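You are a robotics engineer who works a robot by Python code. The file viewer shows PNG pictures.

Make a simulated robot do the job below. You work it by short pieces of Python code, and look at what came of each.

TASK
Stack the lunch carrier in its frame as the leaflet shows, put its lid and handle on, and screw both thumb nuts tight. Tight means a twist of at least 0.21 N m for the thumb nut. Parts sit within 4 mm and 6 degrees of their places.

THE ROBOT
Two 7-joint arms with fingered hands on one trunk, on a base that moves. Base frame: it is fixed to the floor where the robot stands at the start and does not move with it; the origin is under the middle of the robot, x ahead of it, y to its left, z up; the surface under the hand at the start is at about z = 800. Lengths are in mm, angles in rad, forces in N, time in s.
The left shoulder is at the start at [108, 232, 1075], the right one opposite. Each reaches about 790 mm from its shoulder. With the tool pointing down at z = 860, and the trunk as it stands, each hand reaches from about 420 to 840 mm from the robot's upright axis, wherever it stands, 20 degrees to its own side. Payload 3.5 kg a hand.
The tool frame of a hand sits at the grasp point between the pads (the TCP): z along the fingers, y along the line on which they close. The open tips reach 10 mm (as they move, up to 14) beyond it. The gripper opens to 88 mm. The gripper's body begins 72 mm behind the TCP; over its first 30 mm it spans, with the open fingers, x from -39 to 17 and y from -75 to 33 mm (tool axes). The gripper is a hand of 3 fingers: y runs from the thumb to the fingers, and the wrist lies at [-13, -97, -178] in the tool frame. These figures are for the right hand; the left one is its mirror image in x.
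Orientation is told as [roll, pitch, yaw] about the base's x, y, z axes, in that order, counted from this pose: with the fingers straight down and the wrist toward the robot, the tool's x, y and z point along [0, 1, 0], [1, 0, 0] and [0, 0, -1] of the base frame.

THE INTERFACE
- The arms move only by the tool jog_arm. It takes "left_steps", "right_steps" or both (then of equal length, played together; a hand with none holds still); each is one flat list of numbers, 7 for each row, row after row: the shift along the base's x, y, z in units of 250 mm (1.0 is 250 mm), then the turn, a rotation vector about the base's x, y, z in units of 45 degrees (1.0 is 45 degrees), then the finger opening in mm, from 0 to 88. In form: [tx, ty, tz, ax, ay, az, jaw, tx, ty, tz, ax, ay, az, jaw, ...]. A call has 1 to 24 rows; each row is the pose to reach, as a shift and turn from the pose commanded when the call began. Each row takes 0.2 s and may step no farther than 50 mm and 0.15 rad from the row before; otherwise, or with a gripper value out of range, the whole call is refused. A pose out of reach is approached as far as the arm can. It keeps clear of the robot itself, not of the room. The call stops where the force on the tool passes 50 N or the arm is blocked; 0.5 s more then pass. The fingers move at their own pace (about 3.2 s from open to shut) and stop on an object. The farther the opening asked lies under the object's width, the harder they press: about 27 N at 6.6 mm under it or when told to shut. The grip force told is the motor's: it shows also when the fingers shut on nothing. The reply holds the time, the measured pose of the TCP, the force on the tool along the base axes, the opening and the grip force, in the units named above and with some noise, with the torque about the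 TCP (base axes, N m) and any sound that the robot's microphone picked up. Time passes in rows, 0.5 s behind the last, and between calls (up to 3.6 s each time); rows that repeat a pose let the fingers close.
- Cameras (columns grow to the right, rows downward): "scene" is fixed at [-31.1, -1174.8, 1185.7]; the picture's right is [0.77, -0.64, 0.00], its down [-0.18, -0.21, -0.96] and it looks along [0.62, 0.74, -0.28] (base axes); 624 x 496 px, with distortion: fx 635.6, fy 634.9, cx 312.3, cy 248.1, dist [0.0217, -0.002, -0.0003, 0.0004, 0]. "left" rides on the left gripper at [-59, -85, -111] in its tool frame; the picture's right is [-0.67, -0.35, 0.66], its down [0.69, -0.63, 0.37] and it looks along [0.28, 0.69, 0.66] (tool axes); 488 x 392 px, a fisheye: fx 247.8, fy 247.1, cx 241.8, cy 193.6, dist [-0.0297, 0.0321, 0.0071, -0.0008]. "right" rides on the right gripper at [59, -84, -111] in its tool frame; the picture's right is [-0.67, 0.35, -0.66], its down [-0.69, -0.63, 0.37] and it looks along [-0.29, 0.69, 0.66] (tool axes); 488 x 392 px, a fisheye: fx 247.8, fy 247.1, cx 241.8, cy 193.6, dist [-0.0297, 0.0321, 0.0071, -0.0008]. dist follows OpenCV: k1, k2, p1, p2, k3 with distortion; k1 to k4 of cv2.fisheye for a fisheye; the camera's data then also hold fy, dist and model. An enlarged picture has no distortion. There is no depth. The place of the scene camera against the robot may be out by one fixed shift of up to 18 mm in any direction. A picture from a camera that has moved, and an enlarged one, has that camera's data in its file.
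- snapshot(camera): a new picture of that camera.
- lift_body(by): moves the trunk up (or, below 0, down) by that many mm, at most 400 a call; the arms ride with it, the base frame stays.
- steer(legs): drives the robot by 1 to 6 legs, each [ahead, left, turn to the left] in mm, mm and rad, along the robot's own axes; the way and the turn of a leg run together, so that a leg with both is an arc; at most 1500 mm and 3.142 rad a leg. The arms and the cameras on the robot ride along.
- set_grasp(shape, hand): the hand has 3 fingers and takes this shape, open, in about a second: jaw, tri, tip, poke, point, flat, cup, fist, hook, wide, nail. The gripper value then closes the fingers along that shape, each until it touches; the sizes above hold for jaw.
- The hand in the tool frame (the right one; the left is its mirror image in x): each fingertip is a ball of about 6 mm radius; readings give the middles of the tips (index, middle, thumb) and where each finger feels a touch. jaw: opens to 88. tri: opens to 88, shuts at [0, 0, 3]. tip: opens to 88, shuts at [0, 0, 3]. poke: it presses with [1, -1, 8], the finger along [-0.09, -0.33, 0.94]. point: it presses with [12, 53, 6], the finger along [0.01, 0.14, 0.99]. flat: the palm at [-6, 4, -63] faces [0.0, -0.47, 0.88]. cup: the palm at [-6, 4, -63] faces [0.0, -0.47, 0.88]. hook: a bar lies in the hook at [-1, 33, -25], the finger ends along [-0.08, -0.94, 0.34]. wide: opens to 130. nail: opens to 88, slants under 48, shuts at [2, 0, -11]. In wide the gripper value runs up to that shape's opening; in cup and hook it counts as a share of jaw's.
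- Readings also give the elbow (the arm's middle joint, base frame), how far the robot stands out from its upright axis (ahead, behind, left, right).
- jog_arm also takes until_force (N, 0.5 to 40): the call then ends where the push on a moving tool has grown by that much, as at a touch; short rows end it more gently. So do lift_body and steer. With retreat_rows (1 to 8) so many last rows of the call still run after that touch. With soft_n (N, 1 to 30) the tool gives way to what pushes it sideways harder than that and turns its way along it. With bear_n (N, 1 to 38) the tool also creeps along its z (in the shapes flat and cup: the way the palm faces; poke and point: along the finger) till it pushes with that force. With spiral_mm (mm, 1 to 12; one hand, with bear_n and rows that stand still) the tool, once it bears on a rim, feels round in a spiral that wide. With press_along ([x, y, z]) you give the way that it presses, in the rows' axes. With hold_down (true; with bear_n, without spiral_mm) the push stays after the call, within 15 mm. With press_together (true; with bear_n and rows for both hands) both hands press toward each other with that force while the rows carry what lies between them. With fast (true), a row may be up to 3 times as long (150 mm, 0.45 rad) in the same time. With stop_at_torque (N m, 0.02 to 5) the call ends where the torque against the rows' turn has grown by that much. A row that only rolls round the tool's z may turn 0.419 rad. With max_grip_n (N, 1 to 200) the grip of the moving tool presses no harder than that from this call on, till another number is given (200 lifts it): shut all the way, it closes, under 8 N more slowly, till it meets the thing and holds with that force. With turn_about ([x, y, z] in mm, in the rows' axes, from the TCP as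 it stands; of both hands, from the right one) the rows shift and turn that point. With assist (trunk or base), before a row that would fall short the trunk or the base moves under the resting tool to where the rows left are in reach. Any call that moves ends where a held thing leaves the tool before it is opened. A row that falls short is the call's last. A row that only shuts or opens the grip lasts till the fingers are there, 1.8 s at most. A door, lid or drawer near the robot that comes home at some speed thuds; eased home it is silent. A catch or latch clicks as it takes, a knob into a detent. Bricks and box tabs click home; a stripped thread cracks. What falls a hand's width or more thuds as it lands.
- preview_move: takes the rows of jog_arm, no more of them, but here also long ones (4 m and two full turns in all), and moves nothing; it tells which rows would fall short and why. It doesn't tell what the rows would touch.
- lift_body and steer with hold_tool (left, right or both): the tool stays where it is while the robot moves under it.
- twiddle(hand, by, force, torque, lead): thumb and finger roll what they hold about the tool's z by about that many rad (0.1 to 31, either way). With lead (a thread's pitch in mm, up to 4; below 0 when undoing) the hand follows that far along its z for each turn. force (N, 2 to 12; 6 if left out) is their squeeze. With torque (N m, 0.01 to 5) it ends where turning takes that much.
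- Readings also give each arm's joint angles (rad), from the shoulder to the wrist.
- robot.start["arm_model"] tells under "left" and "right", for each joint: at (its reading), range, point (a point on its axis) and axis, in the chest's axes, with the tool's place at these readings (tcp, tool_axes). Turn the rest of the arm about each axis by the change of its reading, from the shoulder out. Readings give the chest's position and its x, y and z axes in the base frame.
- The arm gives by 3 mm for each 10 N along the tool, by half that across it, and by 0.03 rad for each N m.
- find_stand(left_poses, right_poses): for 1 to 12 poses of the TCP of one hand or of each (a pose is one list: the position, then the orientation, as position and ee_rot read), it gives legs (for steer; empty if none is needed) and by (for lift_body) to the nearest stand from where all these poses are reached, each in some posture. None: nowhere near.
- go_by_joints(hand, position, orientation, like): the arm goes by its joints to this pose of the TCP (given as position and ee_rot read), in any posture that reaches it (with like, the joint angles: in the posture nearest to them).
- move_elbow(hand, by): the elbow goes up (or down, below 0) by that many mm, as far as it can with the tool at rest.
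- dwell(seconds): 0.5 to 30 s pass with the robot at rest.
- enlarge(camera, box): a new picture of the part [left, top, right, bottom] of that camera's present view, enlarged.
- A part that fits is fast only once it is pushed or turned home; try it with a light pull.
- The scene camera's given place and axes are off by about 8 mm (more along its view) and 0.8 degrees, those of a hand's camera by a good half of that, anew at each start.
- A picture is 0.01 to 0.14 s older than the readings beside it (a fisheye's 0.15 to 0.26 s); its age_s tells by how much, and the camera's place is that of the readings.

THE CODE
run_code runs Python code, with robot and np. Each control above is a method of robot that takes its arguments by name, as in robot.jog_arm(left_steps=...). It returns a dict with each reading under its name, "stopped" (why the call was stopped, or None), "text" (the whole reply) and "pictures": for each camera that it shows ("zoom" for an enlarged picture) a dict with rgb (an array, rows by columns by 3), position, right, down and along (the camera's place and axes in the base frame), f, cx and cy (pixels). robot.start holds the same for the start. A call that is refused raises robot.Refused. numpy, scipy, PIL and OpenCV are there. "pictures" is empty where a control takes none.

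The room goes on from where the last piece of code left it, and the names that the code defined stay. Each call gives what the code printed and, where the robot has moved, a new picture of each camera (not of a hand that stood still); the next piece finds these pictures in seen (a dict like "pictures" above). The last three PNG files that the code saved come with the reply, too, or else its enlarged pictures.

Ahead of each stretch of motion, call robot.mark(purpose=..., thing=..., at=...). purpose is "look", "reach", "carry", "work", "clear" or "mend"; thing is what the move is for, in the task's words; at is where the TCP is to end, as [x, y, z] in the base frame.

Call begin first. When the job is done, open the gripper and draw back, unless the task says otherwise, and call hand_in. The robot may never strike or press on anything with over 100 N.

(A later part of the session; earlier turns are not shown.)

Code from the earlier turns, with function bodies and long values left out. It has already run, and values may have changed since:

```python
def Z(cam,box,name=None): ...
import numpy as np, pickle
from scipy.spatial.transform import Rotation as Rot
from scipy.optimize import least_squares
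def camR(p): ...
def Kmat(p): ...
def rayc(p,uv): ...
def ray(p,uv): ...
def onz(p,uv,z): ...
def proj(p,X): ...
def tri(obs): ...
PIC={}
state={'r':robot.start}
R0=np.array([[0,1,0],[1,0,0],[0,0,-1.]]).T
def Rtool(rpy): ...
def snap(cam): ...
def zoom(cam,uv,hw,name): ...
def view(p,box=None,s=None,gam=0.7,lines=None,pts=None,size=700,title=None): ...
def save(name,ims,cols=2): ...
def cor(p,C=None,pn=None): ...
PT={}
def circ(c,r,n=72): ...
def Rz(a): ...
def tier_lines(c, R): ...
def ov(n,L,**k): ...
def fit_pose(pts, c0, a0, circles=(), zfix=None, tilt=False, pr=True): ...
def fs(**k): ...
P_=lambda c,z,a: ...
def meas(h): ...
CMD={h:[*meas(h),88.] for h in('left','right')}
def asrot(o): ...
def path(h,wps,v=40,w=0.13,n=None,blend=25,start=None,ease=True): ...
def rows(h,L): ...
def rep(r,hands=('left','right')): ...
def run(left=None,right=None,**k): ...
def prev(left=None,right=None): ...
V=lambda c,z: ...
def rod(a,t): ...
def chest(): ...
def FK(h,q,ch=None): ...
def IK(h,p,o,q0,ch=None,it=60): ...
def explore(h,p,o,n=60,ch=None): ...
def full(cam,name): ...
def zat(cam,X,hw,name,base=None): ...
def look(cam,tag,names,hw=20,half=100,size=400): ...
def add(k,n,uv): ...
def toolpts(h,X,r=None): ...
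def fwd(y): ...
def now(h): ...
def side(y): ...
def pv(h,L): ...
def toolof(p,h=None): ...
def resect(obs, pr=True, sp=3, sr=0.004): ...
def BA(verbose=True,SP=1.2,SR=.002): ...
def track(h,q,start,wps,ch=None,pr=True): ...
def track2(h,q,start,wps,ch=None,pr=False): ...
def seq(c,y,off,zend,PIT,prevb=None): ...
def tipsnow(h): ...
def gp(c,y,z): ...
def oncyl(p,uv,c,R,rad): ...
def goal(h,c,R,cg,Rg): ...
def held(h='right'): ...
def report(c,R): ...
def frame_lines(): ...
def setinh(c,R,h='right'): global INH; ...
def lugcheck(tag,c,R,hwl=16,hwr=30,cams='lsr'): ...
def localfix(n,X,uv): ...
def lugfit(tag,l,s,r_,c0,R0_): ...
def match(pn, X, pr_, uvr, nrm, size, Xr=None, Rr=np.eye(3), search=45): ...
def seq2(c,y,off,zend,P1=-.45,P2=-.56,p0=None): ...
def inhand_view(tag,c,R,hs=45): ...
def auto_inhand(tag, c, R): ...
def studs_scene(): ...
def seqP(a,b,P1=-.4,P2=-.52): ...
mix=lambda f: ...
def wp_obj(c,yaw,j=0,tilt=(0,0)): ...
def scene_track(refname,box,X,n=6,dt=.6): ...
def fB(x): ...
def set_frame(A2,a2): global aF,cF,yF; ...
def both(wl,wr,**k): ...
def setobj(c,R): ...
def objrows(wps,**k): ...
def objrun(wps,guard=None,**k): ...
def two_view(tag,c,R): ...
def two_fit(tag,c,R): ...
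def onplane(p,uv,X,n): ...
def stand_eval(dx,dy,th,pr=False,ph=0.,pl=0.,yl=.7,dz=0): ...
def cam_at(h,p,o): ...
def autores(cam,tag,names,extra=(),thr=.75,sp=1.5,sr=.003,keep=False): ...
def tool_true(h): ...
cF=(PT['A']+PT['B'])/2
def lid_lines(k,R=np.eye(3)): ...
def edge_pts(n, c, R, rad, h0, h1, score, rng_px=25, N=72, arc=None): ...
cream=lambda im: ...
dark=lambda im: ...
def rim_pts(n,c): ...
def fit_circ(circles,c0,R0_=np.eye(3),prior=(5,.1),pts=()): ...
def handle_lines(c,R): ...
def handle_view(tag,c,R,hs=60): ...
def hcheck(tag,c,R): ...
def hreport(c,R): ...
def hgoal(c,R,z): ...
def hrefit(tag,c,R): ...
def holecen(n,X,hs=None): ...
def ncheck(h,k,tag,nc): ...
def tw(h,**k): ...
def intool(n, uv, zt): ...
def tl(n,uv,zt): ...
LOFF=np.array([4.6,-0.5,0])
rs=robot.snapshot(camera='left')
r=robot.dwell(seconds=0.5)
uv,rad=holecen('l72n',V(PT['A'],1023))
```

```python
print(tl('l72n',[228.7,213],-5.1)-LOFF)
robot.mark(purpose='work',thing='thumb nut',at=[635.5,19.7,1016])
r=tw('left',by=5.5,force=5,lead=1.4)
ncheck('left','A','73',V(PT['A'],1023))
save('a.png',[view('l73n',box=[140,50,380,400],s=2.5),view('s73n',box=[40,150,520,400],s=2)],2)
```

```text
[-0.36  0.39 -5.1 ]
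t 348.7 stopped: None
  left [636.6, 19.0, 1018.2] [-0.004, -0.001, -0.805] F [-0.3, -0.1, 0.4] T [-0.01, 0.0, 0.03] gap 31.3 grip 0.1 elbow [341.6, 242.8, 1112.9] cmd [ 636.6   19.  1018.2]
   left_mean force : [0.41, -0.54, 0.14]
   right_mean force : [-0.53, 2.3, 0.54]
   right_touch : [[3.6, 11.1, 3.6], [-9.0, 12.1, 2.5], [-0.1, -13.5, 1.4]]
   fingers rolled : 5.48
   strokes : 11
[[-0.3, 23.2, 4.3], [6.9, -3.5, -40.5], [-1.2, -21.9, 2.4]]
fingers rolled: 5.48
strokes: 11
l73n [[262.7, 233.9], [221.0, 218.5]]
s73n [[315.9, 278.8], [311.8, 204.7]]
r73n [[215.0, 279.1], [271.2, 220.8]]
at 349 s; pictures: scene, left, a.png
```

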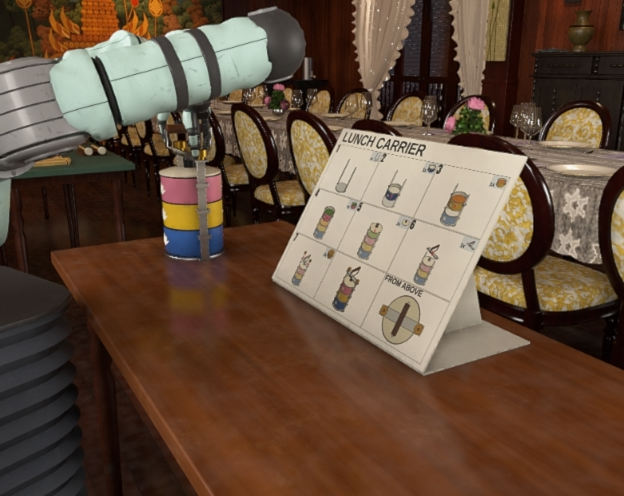

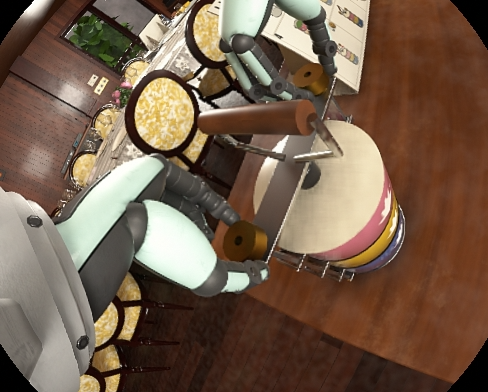

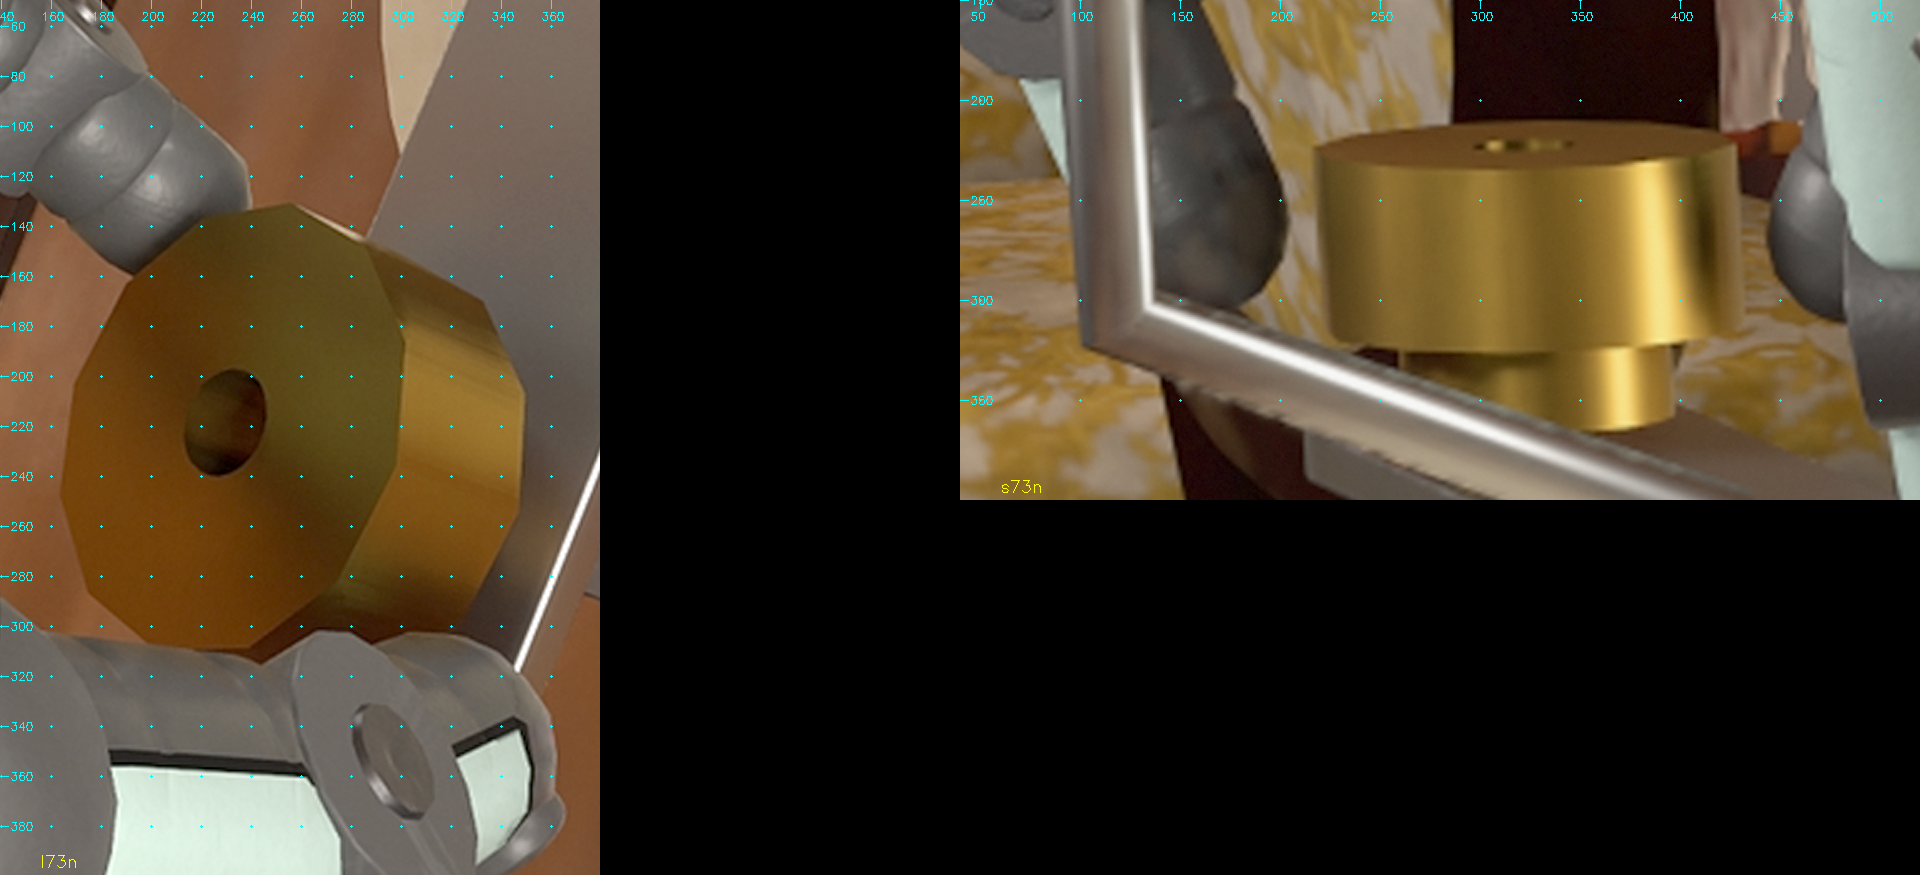

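```python
print(tl('l73n',[229.5,218.3],-4.6)-LOFF)
r=tw('left',by=6.5,force=5,lead=1.5)
ncheck('left','A','74',V(PT['A'],1023))
save('a.png',[view('l74n',box=[140,50,380,400],s=2.5),view('s74n',box=[40,150,520,400],s=2)],2)
```

```text
[-1.01  0.75 -4.6 ]
t 375.0 stopped: None
  left [636.4, 17.6, 1017.0] [-0.004, -0.001, -0.805] F [0.6, -0.9, 0.1] T [0.03, 0.0, 0.04] gap 30.0 grip 0.0 elbow [341.9, 242.5, 1112.6] cmd [ 636.4   17.6 1017. ]
   left_mean force : [0.63, -0.33, 0.07]
   right_mean force : [0.24, 1.66, 0.63]
   right_touch : [[3.3, 10.3, 4.3], [-8.2, 12.4, 2.9], [0.4, -14.1, 2.1]]
   fingers rolled : 6.458
   strokes : 12
[[-1.1, 21.8, 4.2], [6.9, -3.5, -40.5], [0.6, -21.8, 1.4]]
fingers rolled: 6.458
strokes: 12
l74n [[267.6, 233.1], [225.7, 217.9]]
s74n [[315.9, 278.8], [311.8, 204.7]]
r74n [[214.5, 280.5], [270.7, 222.3]]
at 375 s; pictures: scene, a.png
```

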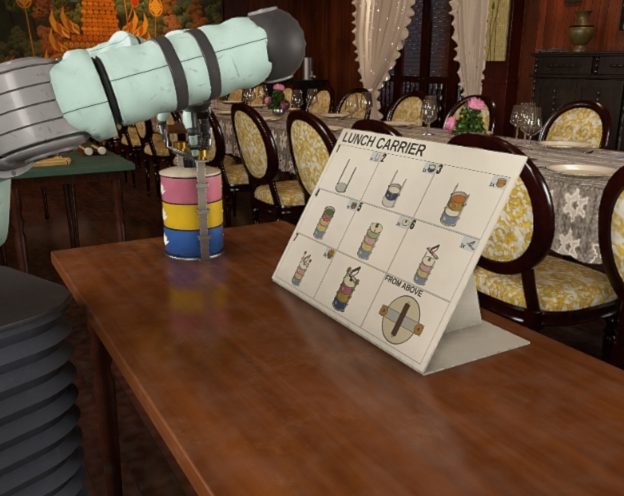

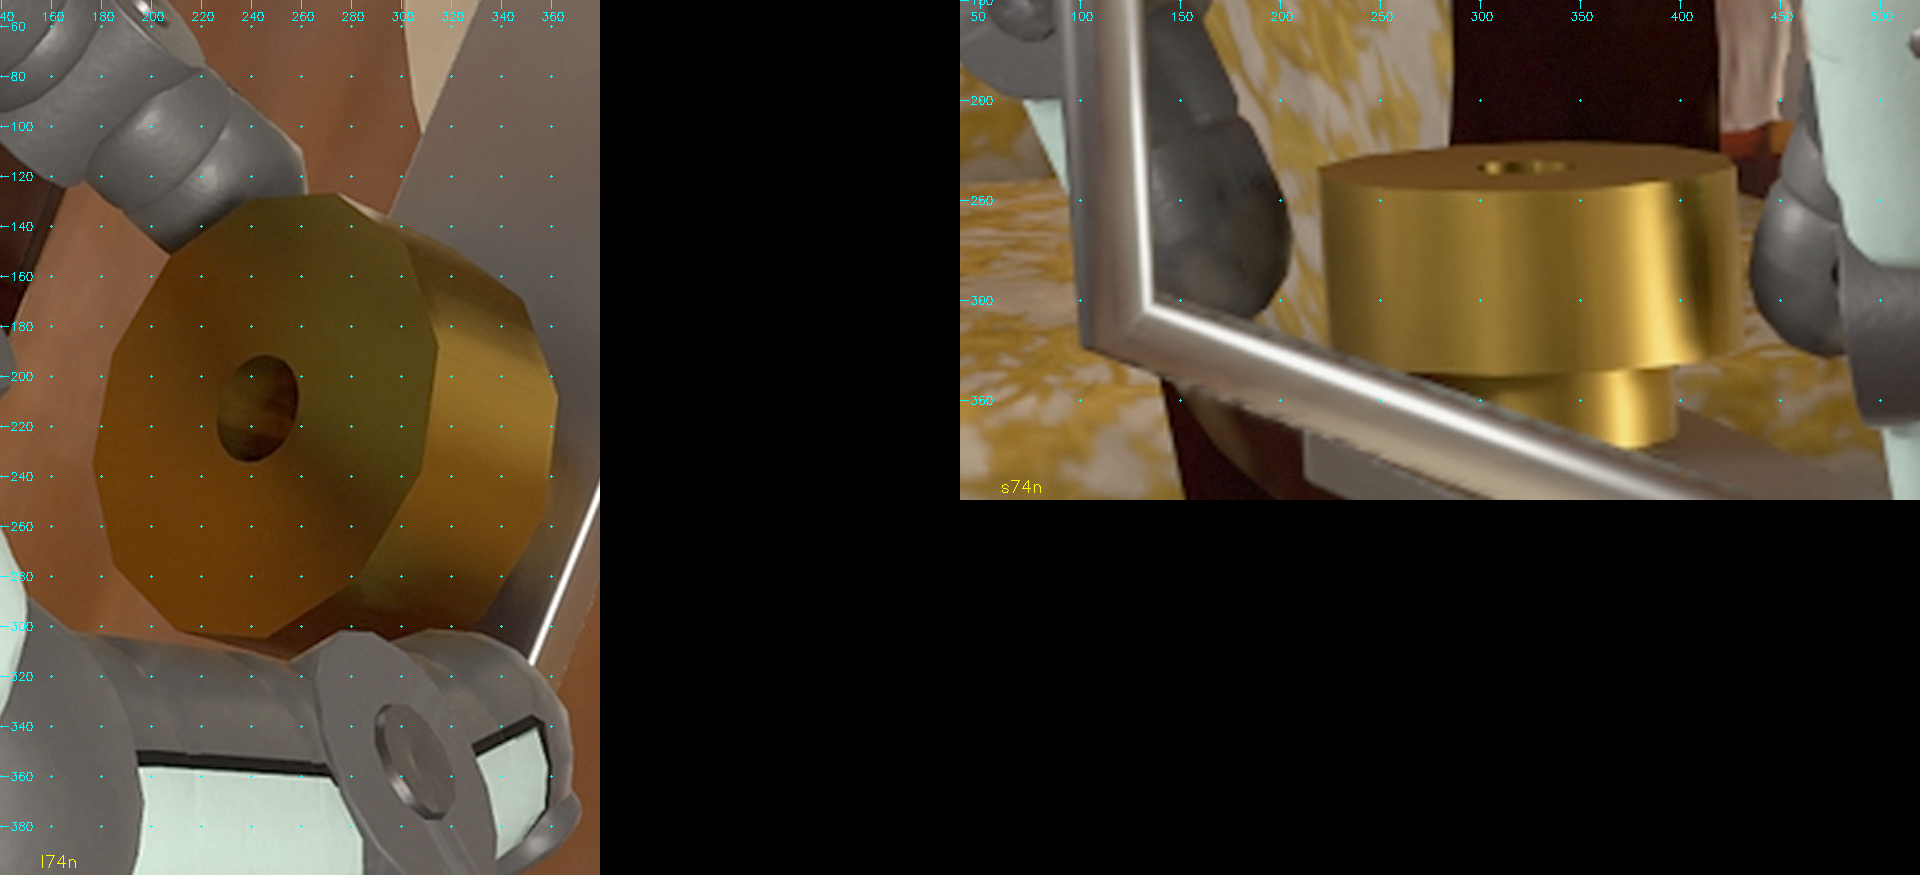

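```python
nt=tl('l74n',[242.5,213],-4.9)-LOFF;print(nt)
pm,om=meas('left');Rt=om.as_matrix()@R0
gA=pm+Rt@[nt[0]-1.6,nt[1]+0.8,0.5];print(gA)
robot.mark(purpose='reach',thing='thumb nut',at=gA.tolist())
r=robot.set_grasp(shape='jaw',hand='left');CMD['left']=[pm,om,88.];rep(r,['left'])
L=path('left',[(gA,om,38)],n=3);L=[(a,b,38.) for a,b,c in L]+[(gA,om,38.)]*4
r=run(left=L);print(r['left_fingertips'])
ncheck('left','A','75',V(PT['A'],1023))
save('a.png',[view('l75n',box=[100,30,380,400],s=2.5),view('s75n',box=[40,150,520,400],s=2)],2)
```

```text
[-1.25  0.4  -4.9 ]
[ 635.18   14.76 1016.51]
t 375.9 stopped: None
  left [633.5, 20.8, 1026.3] [0.002, -0.016, -0.801] F [-5.7, 7.5, 18.3] T [-0.19, -0.38, 0.1] gap 70.6 grip 0.0 elbow [337.4, 243.0, 1115.5] cmd [ 636.4   17.6 1017. ]
   left_touch : [None, [7.0, 25.8, 7.0], None]
   right_touch : [[3.0, 11.1, 4.3], [-7.0, 12.1, 3.1], [-0.3, -14.1, 1.8]]
t 378.6 stopped: None
  left [634.9, 14.9, 1015.8] [-0.006, -0.004, -0.805] F [2.6, -1.6, 0.0] T [-0.01, 0.0, 0.0] gap 38.2 grip 0.1 elbow [341.1, 240.3, 1112.1] cmd [ 635.18   14.76 1016.51]
   left_mean force : [2.88, -1.38, 0.4]
   left_touch : [None, [8.7, 21.0, 2.2], None]
   right_mean force : [-2.0, 1.43, 0.58]
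   right_touch : [[3.7, 10.9, 3.5], [-8.5, 11.1, 3.5], [-0.4, -15.1, 3.4]]
   left joints allow a turn about the tool's z of : [1.222, -2.618]
[[-5.4, 25.2, 2.5], [9.4, 24.8, 2.9], [0.1, -26.0, 1.6]]
l75n [[268.9, 234.5], [226.2, 219.8]]
s75n [[315.9, 278.8], [311.8, 204.7]]
r75n [[215.7, 279.0], [271.8, 220.8]]
at 379 s; pictures: scene, left, a.png
```

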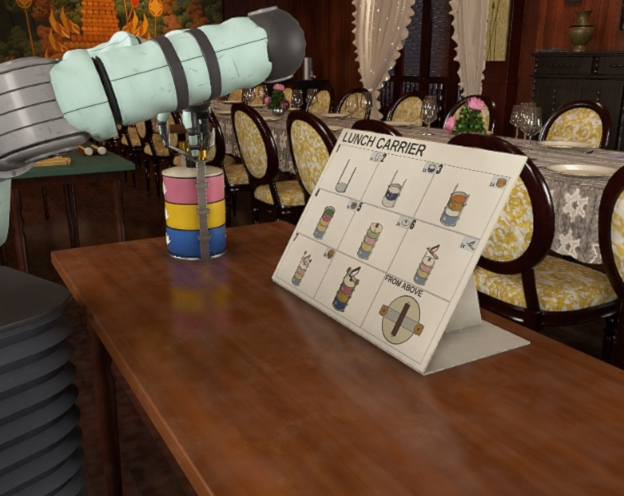

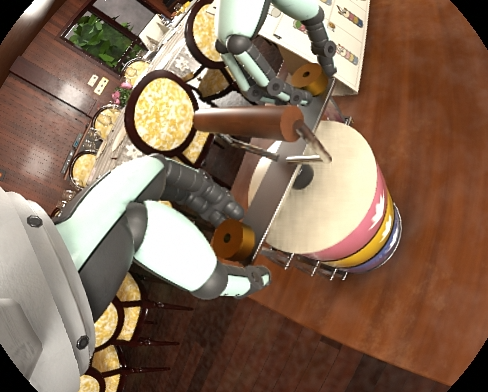

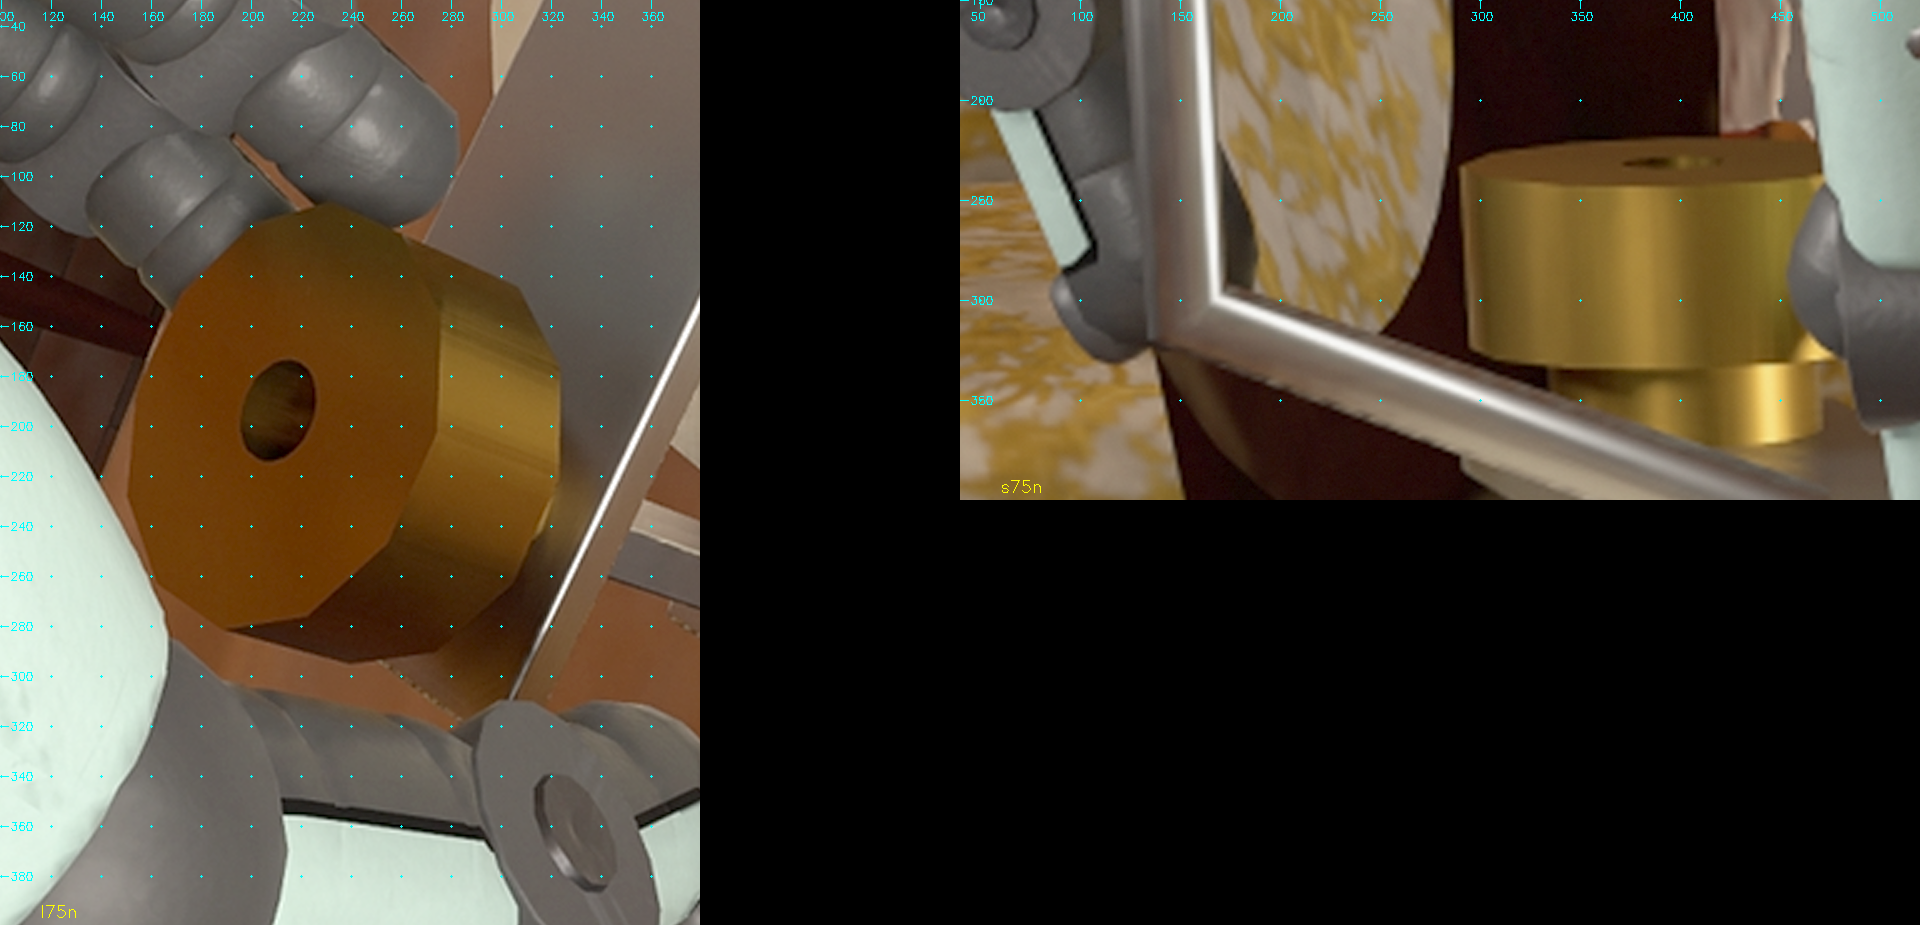

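```python
print(tl('l75n',[210.5,194],-5.5)-LOFF)
r=run(left=[(gA,om,0.)],max_grip_n=15);print(r['left_fingertips'],r['right_fingertips'],r['right_ft_torque'])
ncheck('left','A','76',V(PT['A'],1023));zat('scene',V(cF,925),75,'s76w')
save('a.png',[view('l76n',box=[100,30,380,400],s=2),view('s76n',box=[40,150,520,400],s=1.3),view('s76w',size=640)],3)
```

```text
[ 5.36  7.4  -5.5 ]
t 381.1 stopped: None
  left [634.5, 15.8, 1015.9] [-0.007, -0.004, -0.807] F [-1.1, -2.9, 0.0] T [0.0, 0.0, -0.05] gap 22.3 grip 14.5 elbow [341.1, 240.3, 1112.1] cmd [ 635.18   14.76 1016.51]
   left_mean force : [1.29, -1.41, 0.34]
   left_touch : [[-2.8, 17.3, 3.1], [9.7, 22.2, 2.8], [1.3, -3.8, 2.3]]
   right_mean force : [-1.52, 1.35, 0.3]
   right_touch : [[3.2, 11.2, 5.3], [-8.2, 11.7, 3.7], [-1.1, -14.2, 1.4]]
   left joints allow a turn about the tool's z of : [1.222, -2.618]
[[-6.5, 19.0, 3.4], [10.2, 26.8, 2.5], [-1.4, -6.2, 1.1]] [[6.0, 11.8, 3.4], [-8.8, 16.2, 2.9], [0.2, -17.7, 1.8]] [0.03, 0.0, -0.04]
l76n [[269.2, 234.7], [226.5, 220.1]]
s76n [[315.9, 278.8], [311.8, 204.7]]
r76n [[221.9, 278.6], [278.0, 220.4]]
at 381 s; pictures: scene, left, a.png
```

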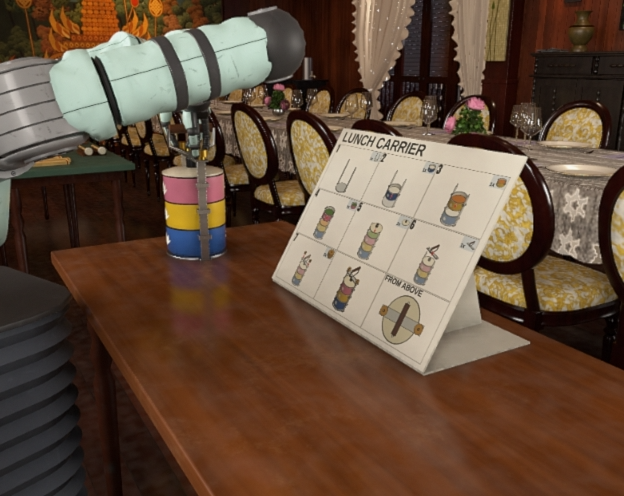

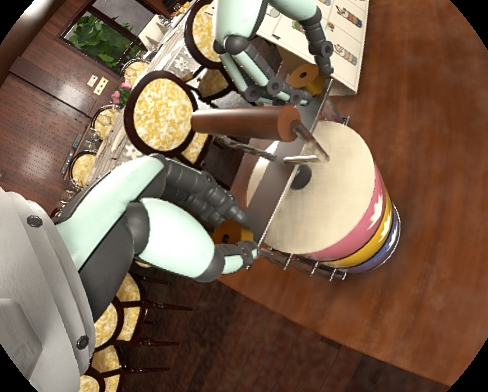

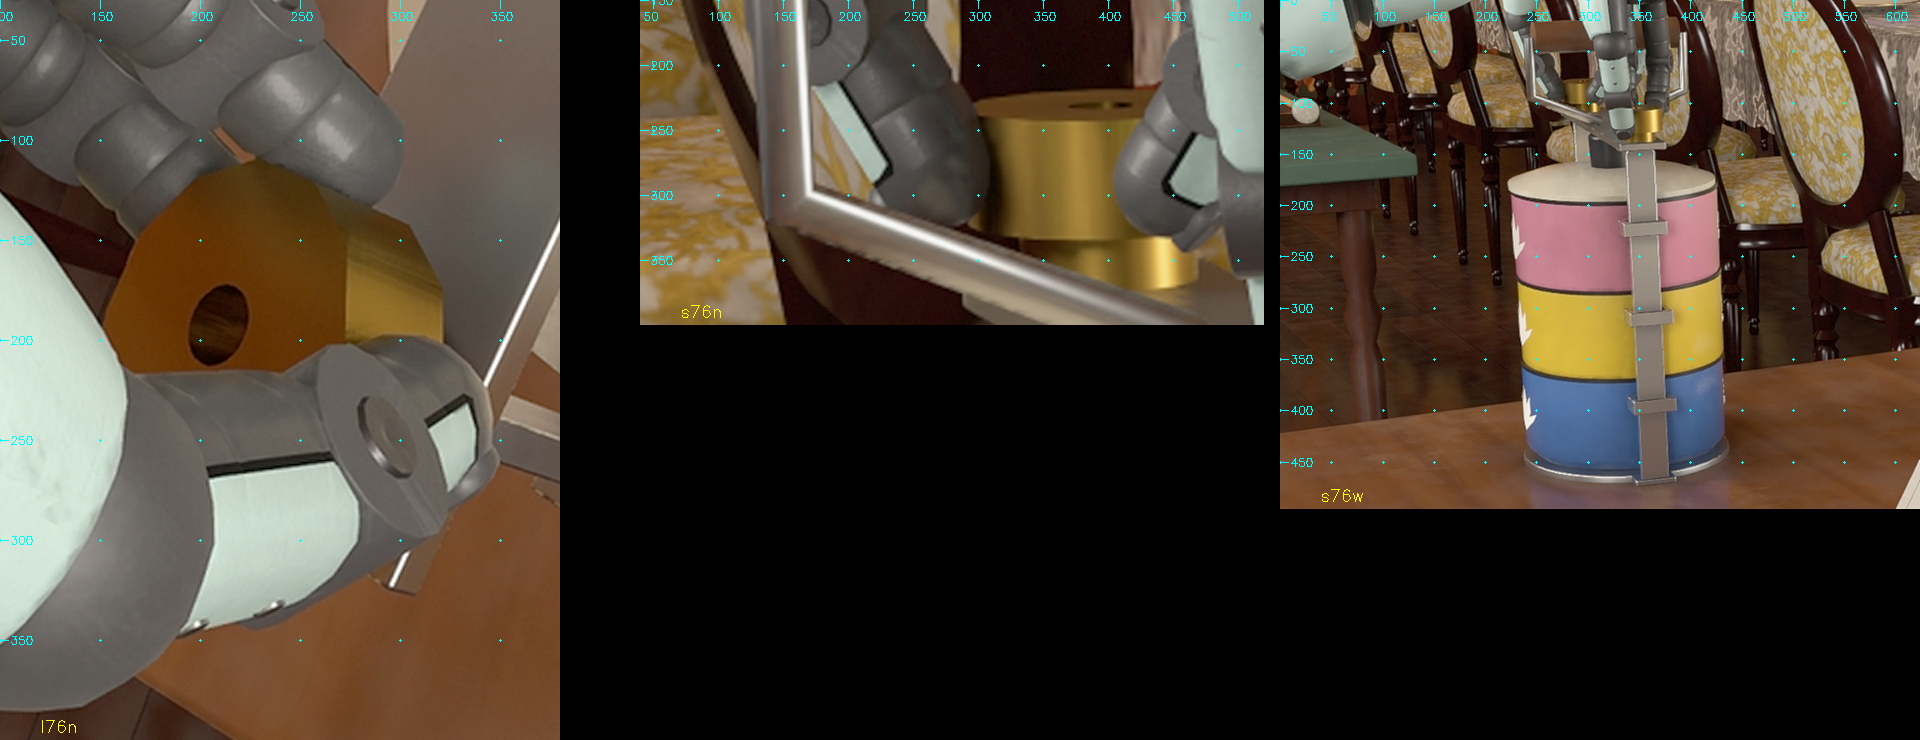

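```python
nt=tl('l76n',[209,192],-5.5)-LOFF;print(nt)
gA=gA+Rt@[6.0-1.6,8.2+0.8,0]+[0,0.5,0];print(gA)
robot.mark(purpose='mend',thing='thumb nut',at=gA.tolist())
p0=CMD['left'][0]
L=[(p0,om,46.),(p0,om,46.)]+[(p0+(gA-p0)*f,om,j) for f,j in((.15,46.),(.5,46.),(.85,44.),(1,42.),(1,42.))]
r=run(left=L);print(r['left_fingertips'])
PT['A']=np.array([645.5,17.0,1013.1])
ncheck('left','A','77',V(PT['A'],1019.2))
save('a.png',[view('l77n',box=[100,30,380,400],s=2),view('s77n',box=[40,150,520,400],s=2)],3)
```

```text
[ 6.71  7.64 -5.5 ]
[ 644.59   11.82 1016.5 ]
t 383.8 stopped: None
  left [644.9, 14.8, 1016.0] [-0.005, -0.004, -0.805] F [-0.9, 0.9, -0.1] T [0.0, -0.01, 0.01] gap 41.5 grip 0.0 elbow [346.4, 232.2, 1111.9] cmd [ 644.59   11.82 1016.5 ]
   right_touch : [[2.9, 10.0, 3.0], [-6.8, 11.9, 2.8], [-0.7, -13.6, 1.1]]
   left joints allow a turn about the tool's z of : [1.047, -2.618]
[[-4.2, 27.5, 3.4], [9.0, 27.3, 3.4], [-1.1, -27.4, 2.4]]
l77n [[260.5, 229.1], [234.7, 220.4]]
s77n [[309.7, 275.4], [307.2, 229.9]]
r77n [[222.5, 268.5], [257.1, 234.9]]
at 384 s; pictures: scene, left, a.png
```

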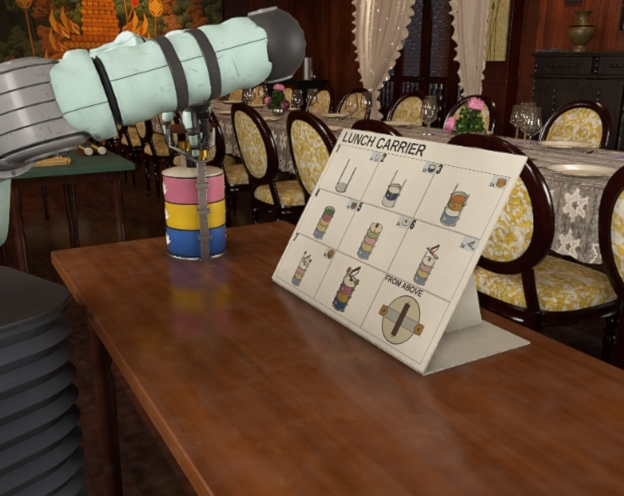

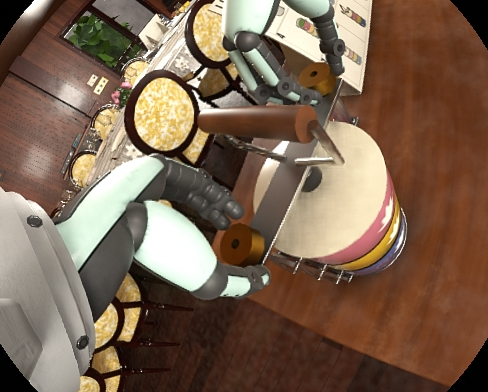

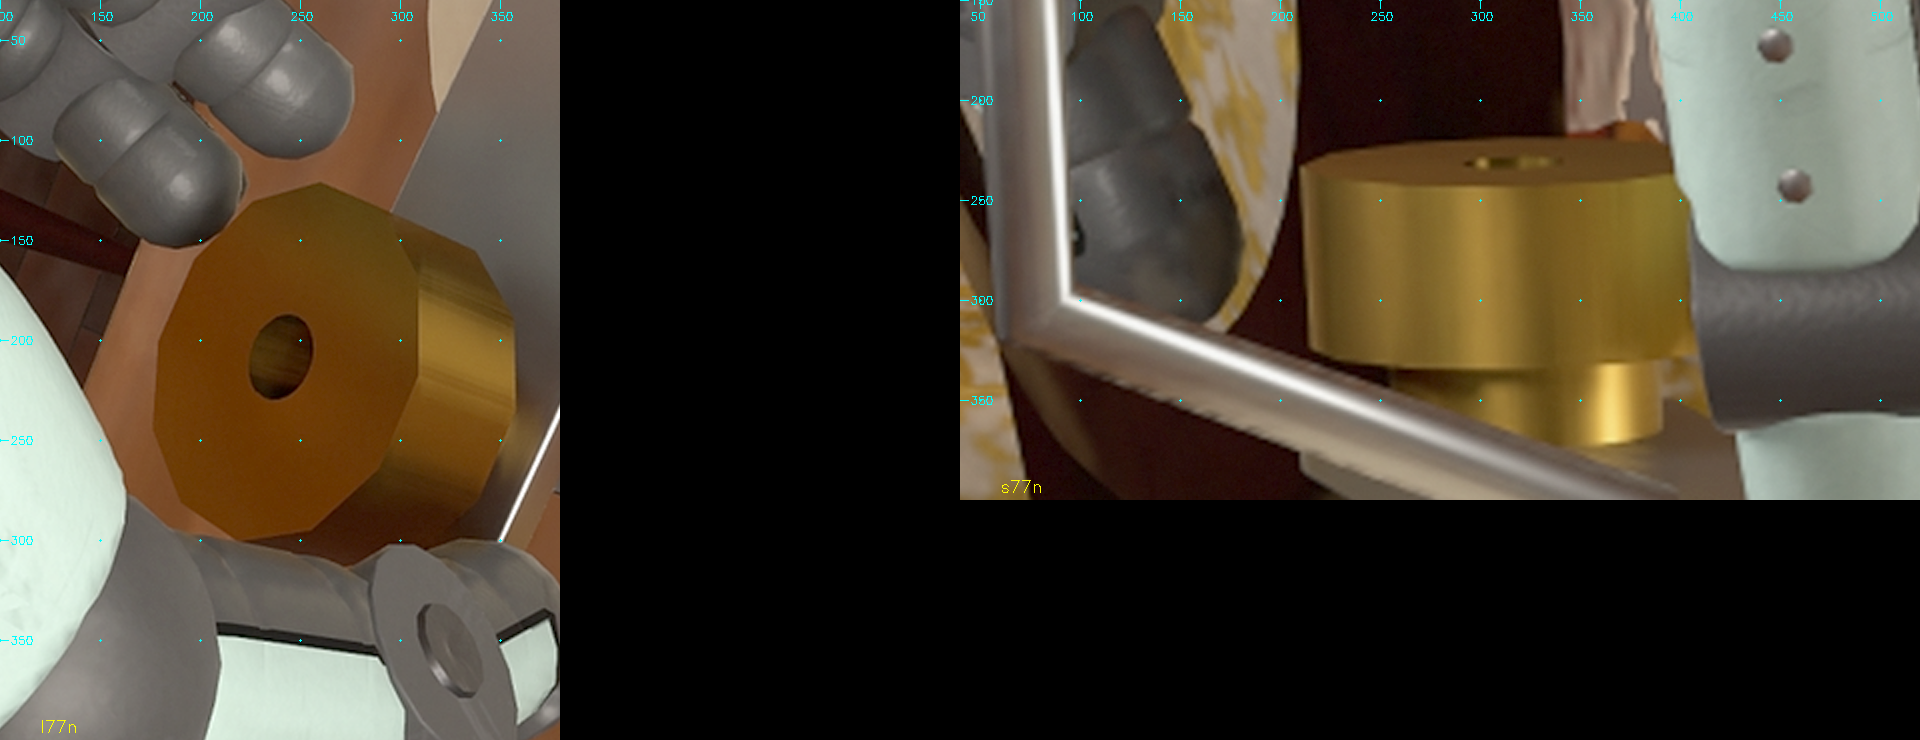

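```python
print(tl('l77n',[240.5,208.5],-5.5)-LOFF)
robot.mark(purpose='work',thing='thumb nut',at=gA.tolist())
r=run(left=[(gA,om,0.)],max_grip_n=27);print(r['left_fingertips'],r['right_fingertips'],r['right_ft_torque'])
print(r['text'])
```

```text
[ 1.17 -0.85 -5.5 ]
t 385.4 stopped: None
  left [644.5, 14.8, 1015.7] [-0.004, -0.002, -0.806] F [-1.4, -1.1, 0.5] T [0.0, 0.0, -0.01] gap 19.7 grip 18.7 elbow [347.9, 235.7, 1109.9] cmd [ 644.59   11.82 1016.5 ]
   left_mean force : [-0.21, -0.15, 0.07]
   left_touch : [[-2.6, 11.8, 2.5], [8.1, 12.8, 3.7], [0.2, -13.4, 1.4]]
   right_mean force : [-0.26, 0.18, 0.17]
   right_touch : [[3.3, 10.1, 2.8], [-7.2, 12.9, 3.0], [-1.2, -14.1, 2.0]]
   left joints allow a turn about the tool's z of : [1.047, -2.618]
[[-5.6, 15.7, 2.6], [10.9, 15.2, 2.3], [0.1, -17.0, 1.5]] [[5.7, 12.6, 2.9], [-8.3, 16.2, 2.7], [0.7, -17.8, 2.8]] [-0.01, -0.03, 0.02]
time_s: 385.4
left_position: [644.5, 14.8, 1015.7]
left_ee_rot: [-0.004, -0.002, -0.806]
left_ft_force: [-1.4, -1.1, 0.5]
left_mean force: [-0.21, -0.15, 0.07]
left_ft_torque: [0.0, 0.0, -0.01]
left_finger_gap: 19.7
left_grasp_force: 18.7
left_shape: jaw
left_fingertips: [[-5.6, 15.7, 2.6], [10.9, 15.2, 2.3], [0.1, -17.0, 1.5]]
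left_touch: [[-2.6, 11.8, 2.5], [8.1, 12.8, 3.7], [0.2, -13.4, 1.4]]
left_joint angles: [1.511, 0.843, -0.862, 1.431, 1.995, -1.475, 0.271]
left_elbow: [347.9, 235.7, 1109.9]
right_position: [602.2, -110.6, 1013.2]
right_ee_rot: [0.001, -0.003, 0.795]
right_ft_force: [0.0, 0.6, -0.7]
right_mean force: [-0.26, 0.18, 0.17]
right_ft_torque: [-0.01, -0.03, 0.02]
right_finger_gap: 19.7
right_grasp_force: 9.7
right_shape: jaw
right_fingertips: [[5.7, 12.6, 2.9], [-8.3, 16.2, 2.7], [0.7, -17.8, 2.8]]
right_touch: [[3.3, 10.1, 2.8], [-7.2, 12.9, 3.0], [-1.2, -14.1, 2.0]]
right_joint angles: [1.864, 0.942, -1.368, 1.855, 1.681, -1.243, 1.215]
right_elbow: [496.3, -475.2, 1205.1]
left joints allow a turn about the tool's z of: [1.047, -2.618]
trunk travel left (down, up): [-190.0, 264.0]
robot x, y, heading: [78.6, -200.6, 0.221]
stands out: [642.0, 259.0, 440.0, 421.0]
chest position: [105.4, -193.4, 1110.6]
chest axes: [[0.958, 0.2165, -0.1881], [-0.2205, 0.9754, -0.0002], [0.1834, 0.0416, 0.9821]]
at 385 s; pictures: scene, left
```

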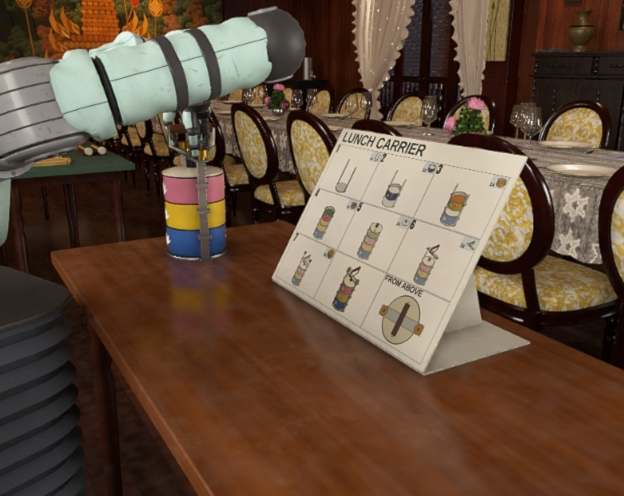

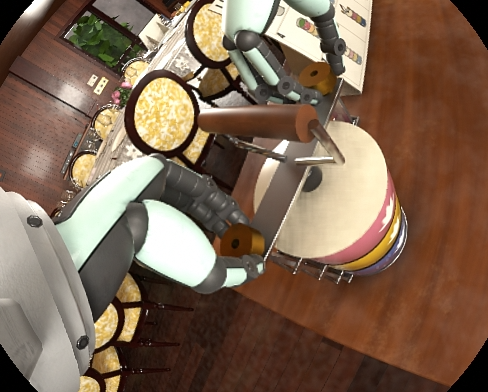

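```python
def nutc(h):
    T=np.array([t for t in state['r'][h+'_touch'] if t is not None])
    s=least_squares(lambda c:np.linalg.norm(T[:,:2]-c,axis=1)-13.2,[0,0]);return s.x
def wturn(h,ang,ct,step=.045,**k):
    p,o,j=CMD[h];c=p+o.as_matrix()@R0@np.r_[ct,0];n=int(np.ceil(abs(ang)/step));L=[]
    for a in np.linspace(0,ang,n+1)[1:]:
        D=Rot.from_rotvec([0,0,-a]);L.append((c+D.apply(p-c),D*o,j))
    r=run(**{h:L},**k)
    for hh in('left','right'): print(hh,'F',r[hh+'_ft_force'],'T',r[hh+'_ft_torque'],'grip',r[hh+'_grasp_force'],r[hh+'_fingertips'])
    return r
print(nutc('left'),nutc('right'))
zat('left',V(PT['A'],1019.2),45,'l78');zat('scene',(PT['A']+PT['B'])/2,28,'s78')
r=wturn('left',0.63,[1.6,-0.5],stop_at_torque=0.3)
zat('left',V(PT['A'],1019.2),45,'l79');zat('scene',(PT['A']+PT['B'])/2,28,'s79')
save('a.png',[view(n,size=500) for n in('l78','l79','s78','s79')],4)
```

```text
[ 3.41 -0.05] [-4.34 -0.64]
t 388.5 stopped: None
  left [644.4, 15.8, 1016.5] [-0.01, -0.005, -1.431] F [0.7, 1.5, -0.1] T [-0.02, -0.02, 0.16] gap 17.4 grip 26.7 elbow [375.0, 190.1, 1110.1] cmd [ 643.88   12.57 1016.5 ]
   left_touch : [[-5.4, 12.0, 2.9], [8.3, 12.7, 3.0], [-0.5, -13.4, 1.8]]
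   right_touch : [[2.4, 9.7, 3.2], [-7.1, 11.2, 3.0], [0.7, -13.6, 2.3]]
   left joints allow a turn about the tool's z of : [0.524, -3.142]
left F [0.7, 1.5, -0.1] T [-0.02, -0.02, 0.16] grip 26.7 [[-5.7, 14.2, 3.2], [9.4, 15.3, 3.1], [-1.1, -17.3, 2.1]]
right F [-0.7, -1.2, 0.4] T [0.01, -0.03, -0.01] grip 10.9 [[5.7, 12.6, 2.9], [-7.8, 14.4, 3.1], [0.7, -17.8, 2.8]]
at 388 s; pictures: scene, left, a.png
```

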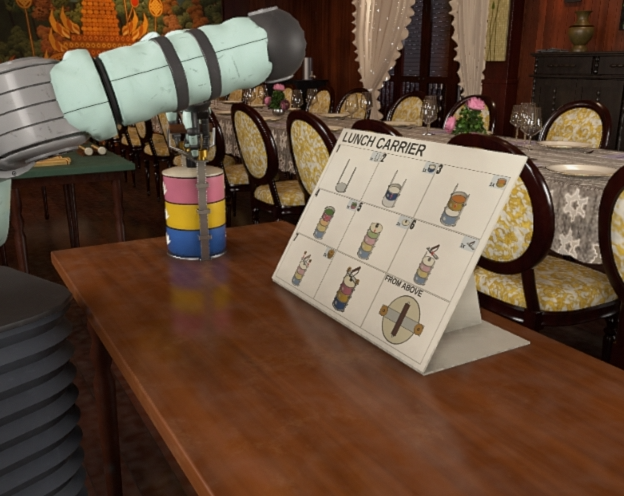

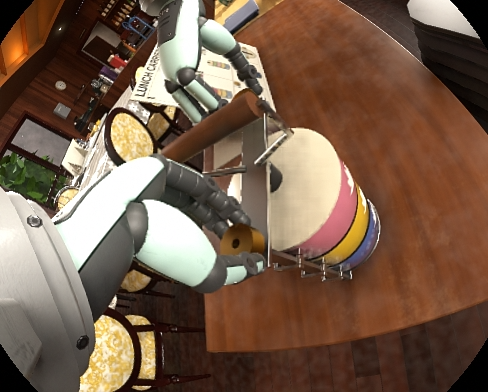

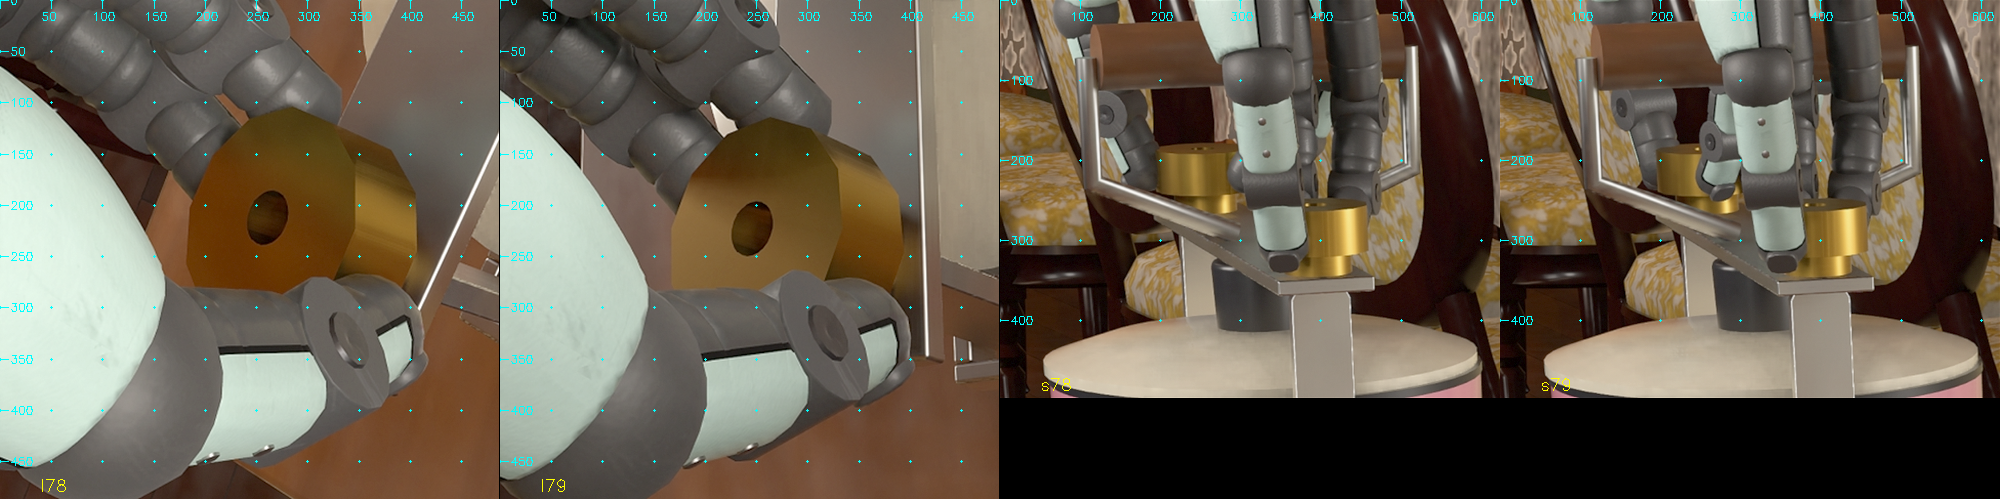

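```python
r=wturn('left',0.4,[1.6,-0.5],step=.04,stop_at_torque=0.14)
zat('left',V(PT['A'],1019.2),45,'l80');zat('scene',(PT['A']+PT['B'])/2,28,'s80')
save('a.png',[view(n,size=500) for n in('l79','l80','s79','s80')],4)
```

```text
t 390.7 stopped: None
  left [644.8, 16.3, 1016.7] [-0.008, -0.009, -1.83] F [-1.7, 1.6, 0.0] T [-0.05, 0.01, 0.11] gap 16.9 grip 26.9 elbow [400.1, 136.0, 1130.2] cmd [ 643.72   13.22 1016.5 ]
   left_touch : [[-3.1, 9.8, 1.9], [7.8, 13.6, 3.3], [0.8, -13.2, 1.3]]
   right_touch : [[2.2, 10.3, 2.7], [-7.4, 12.0, 2.7], [0.0, -14.6, 2.8]]
   left joints allow a turn about the tool's z of : [0.0, -3.491]
left F [-1.7, 1.6, 0.0] T [-0.05, 0.01, 0.11] grip 26.9 [[-5.2, 12.5, 3.4], [9.0, 15.8, 2.8], [-0.2, -15.6, 1.8]]
right F [0.6, 1.1, 0.3] T [0.03, 0.03, -0.02] grip 10.1 [[5.7, 12.6, 2.9], [-7.8, 14.4, 3.1], [2.2, -17.6, 2.1]]
at 391 s; pictures: scene, left, a.png
```

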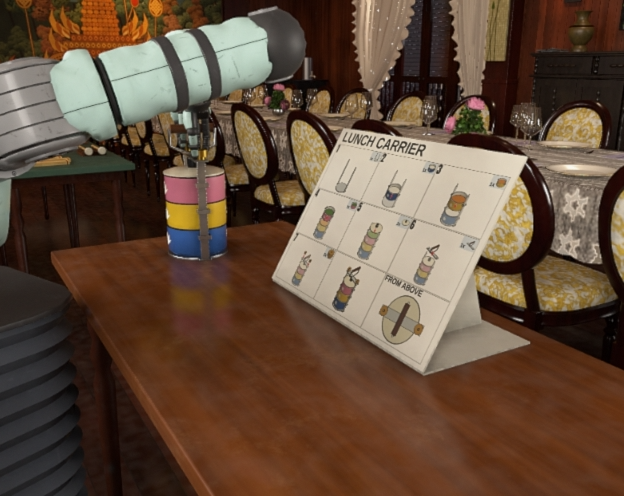

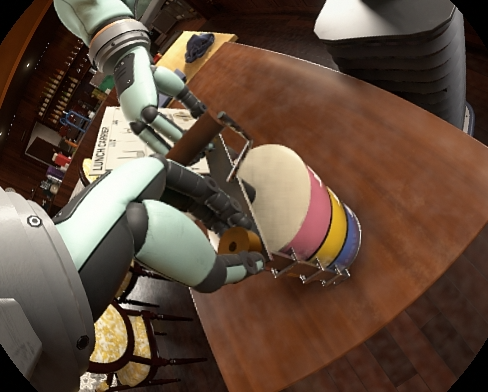

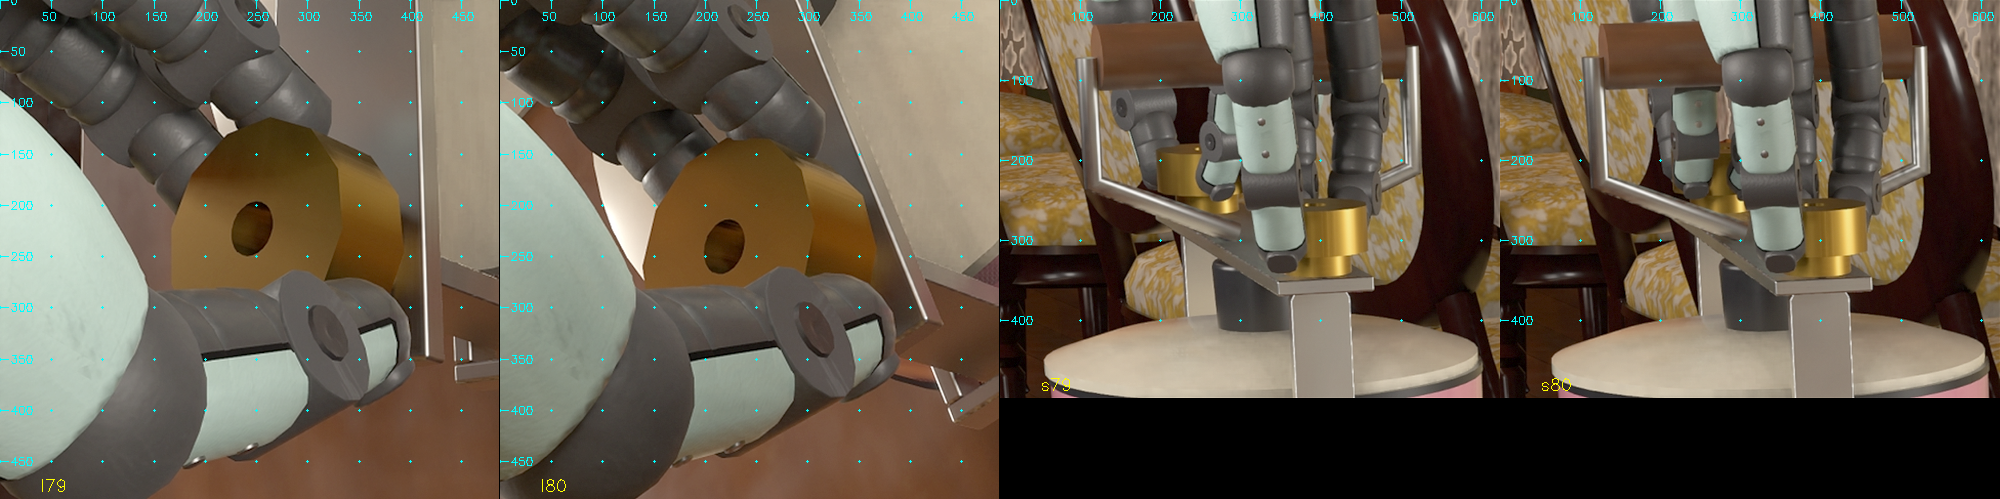

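```python
save('a.png',[view(n,box=[120,80,420,330],s=2.2) for n in('l78','l79','l80')],3)
Ts=[]
for i in range(1):
    r=robot.dwell(seconds=0.5);state['r']=r;print(r['left_ft_torque'],r['left_mean force'],r['right_ft_torque'],r['right_mean force'],[k for k in r if 'mean' in k])
```

```text
[-0.01, 0.0, 0.08] [-2.23, 0.84, 0.05] [0.0, -0.02, -0.04] [0.94, 0.45, 0.07] ['left_mean force', 'right_mean force']
at 391 s; pictures: scene, a.png
```

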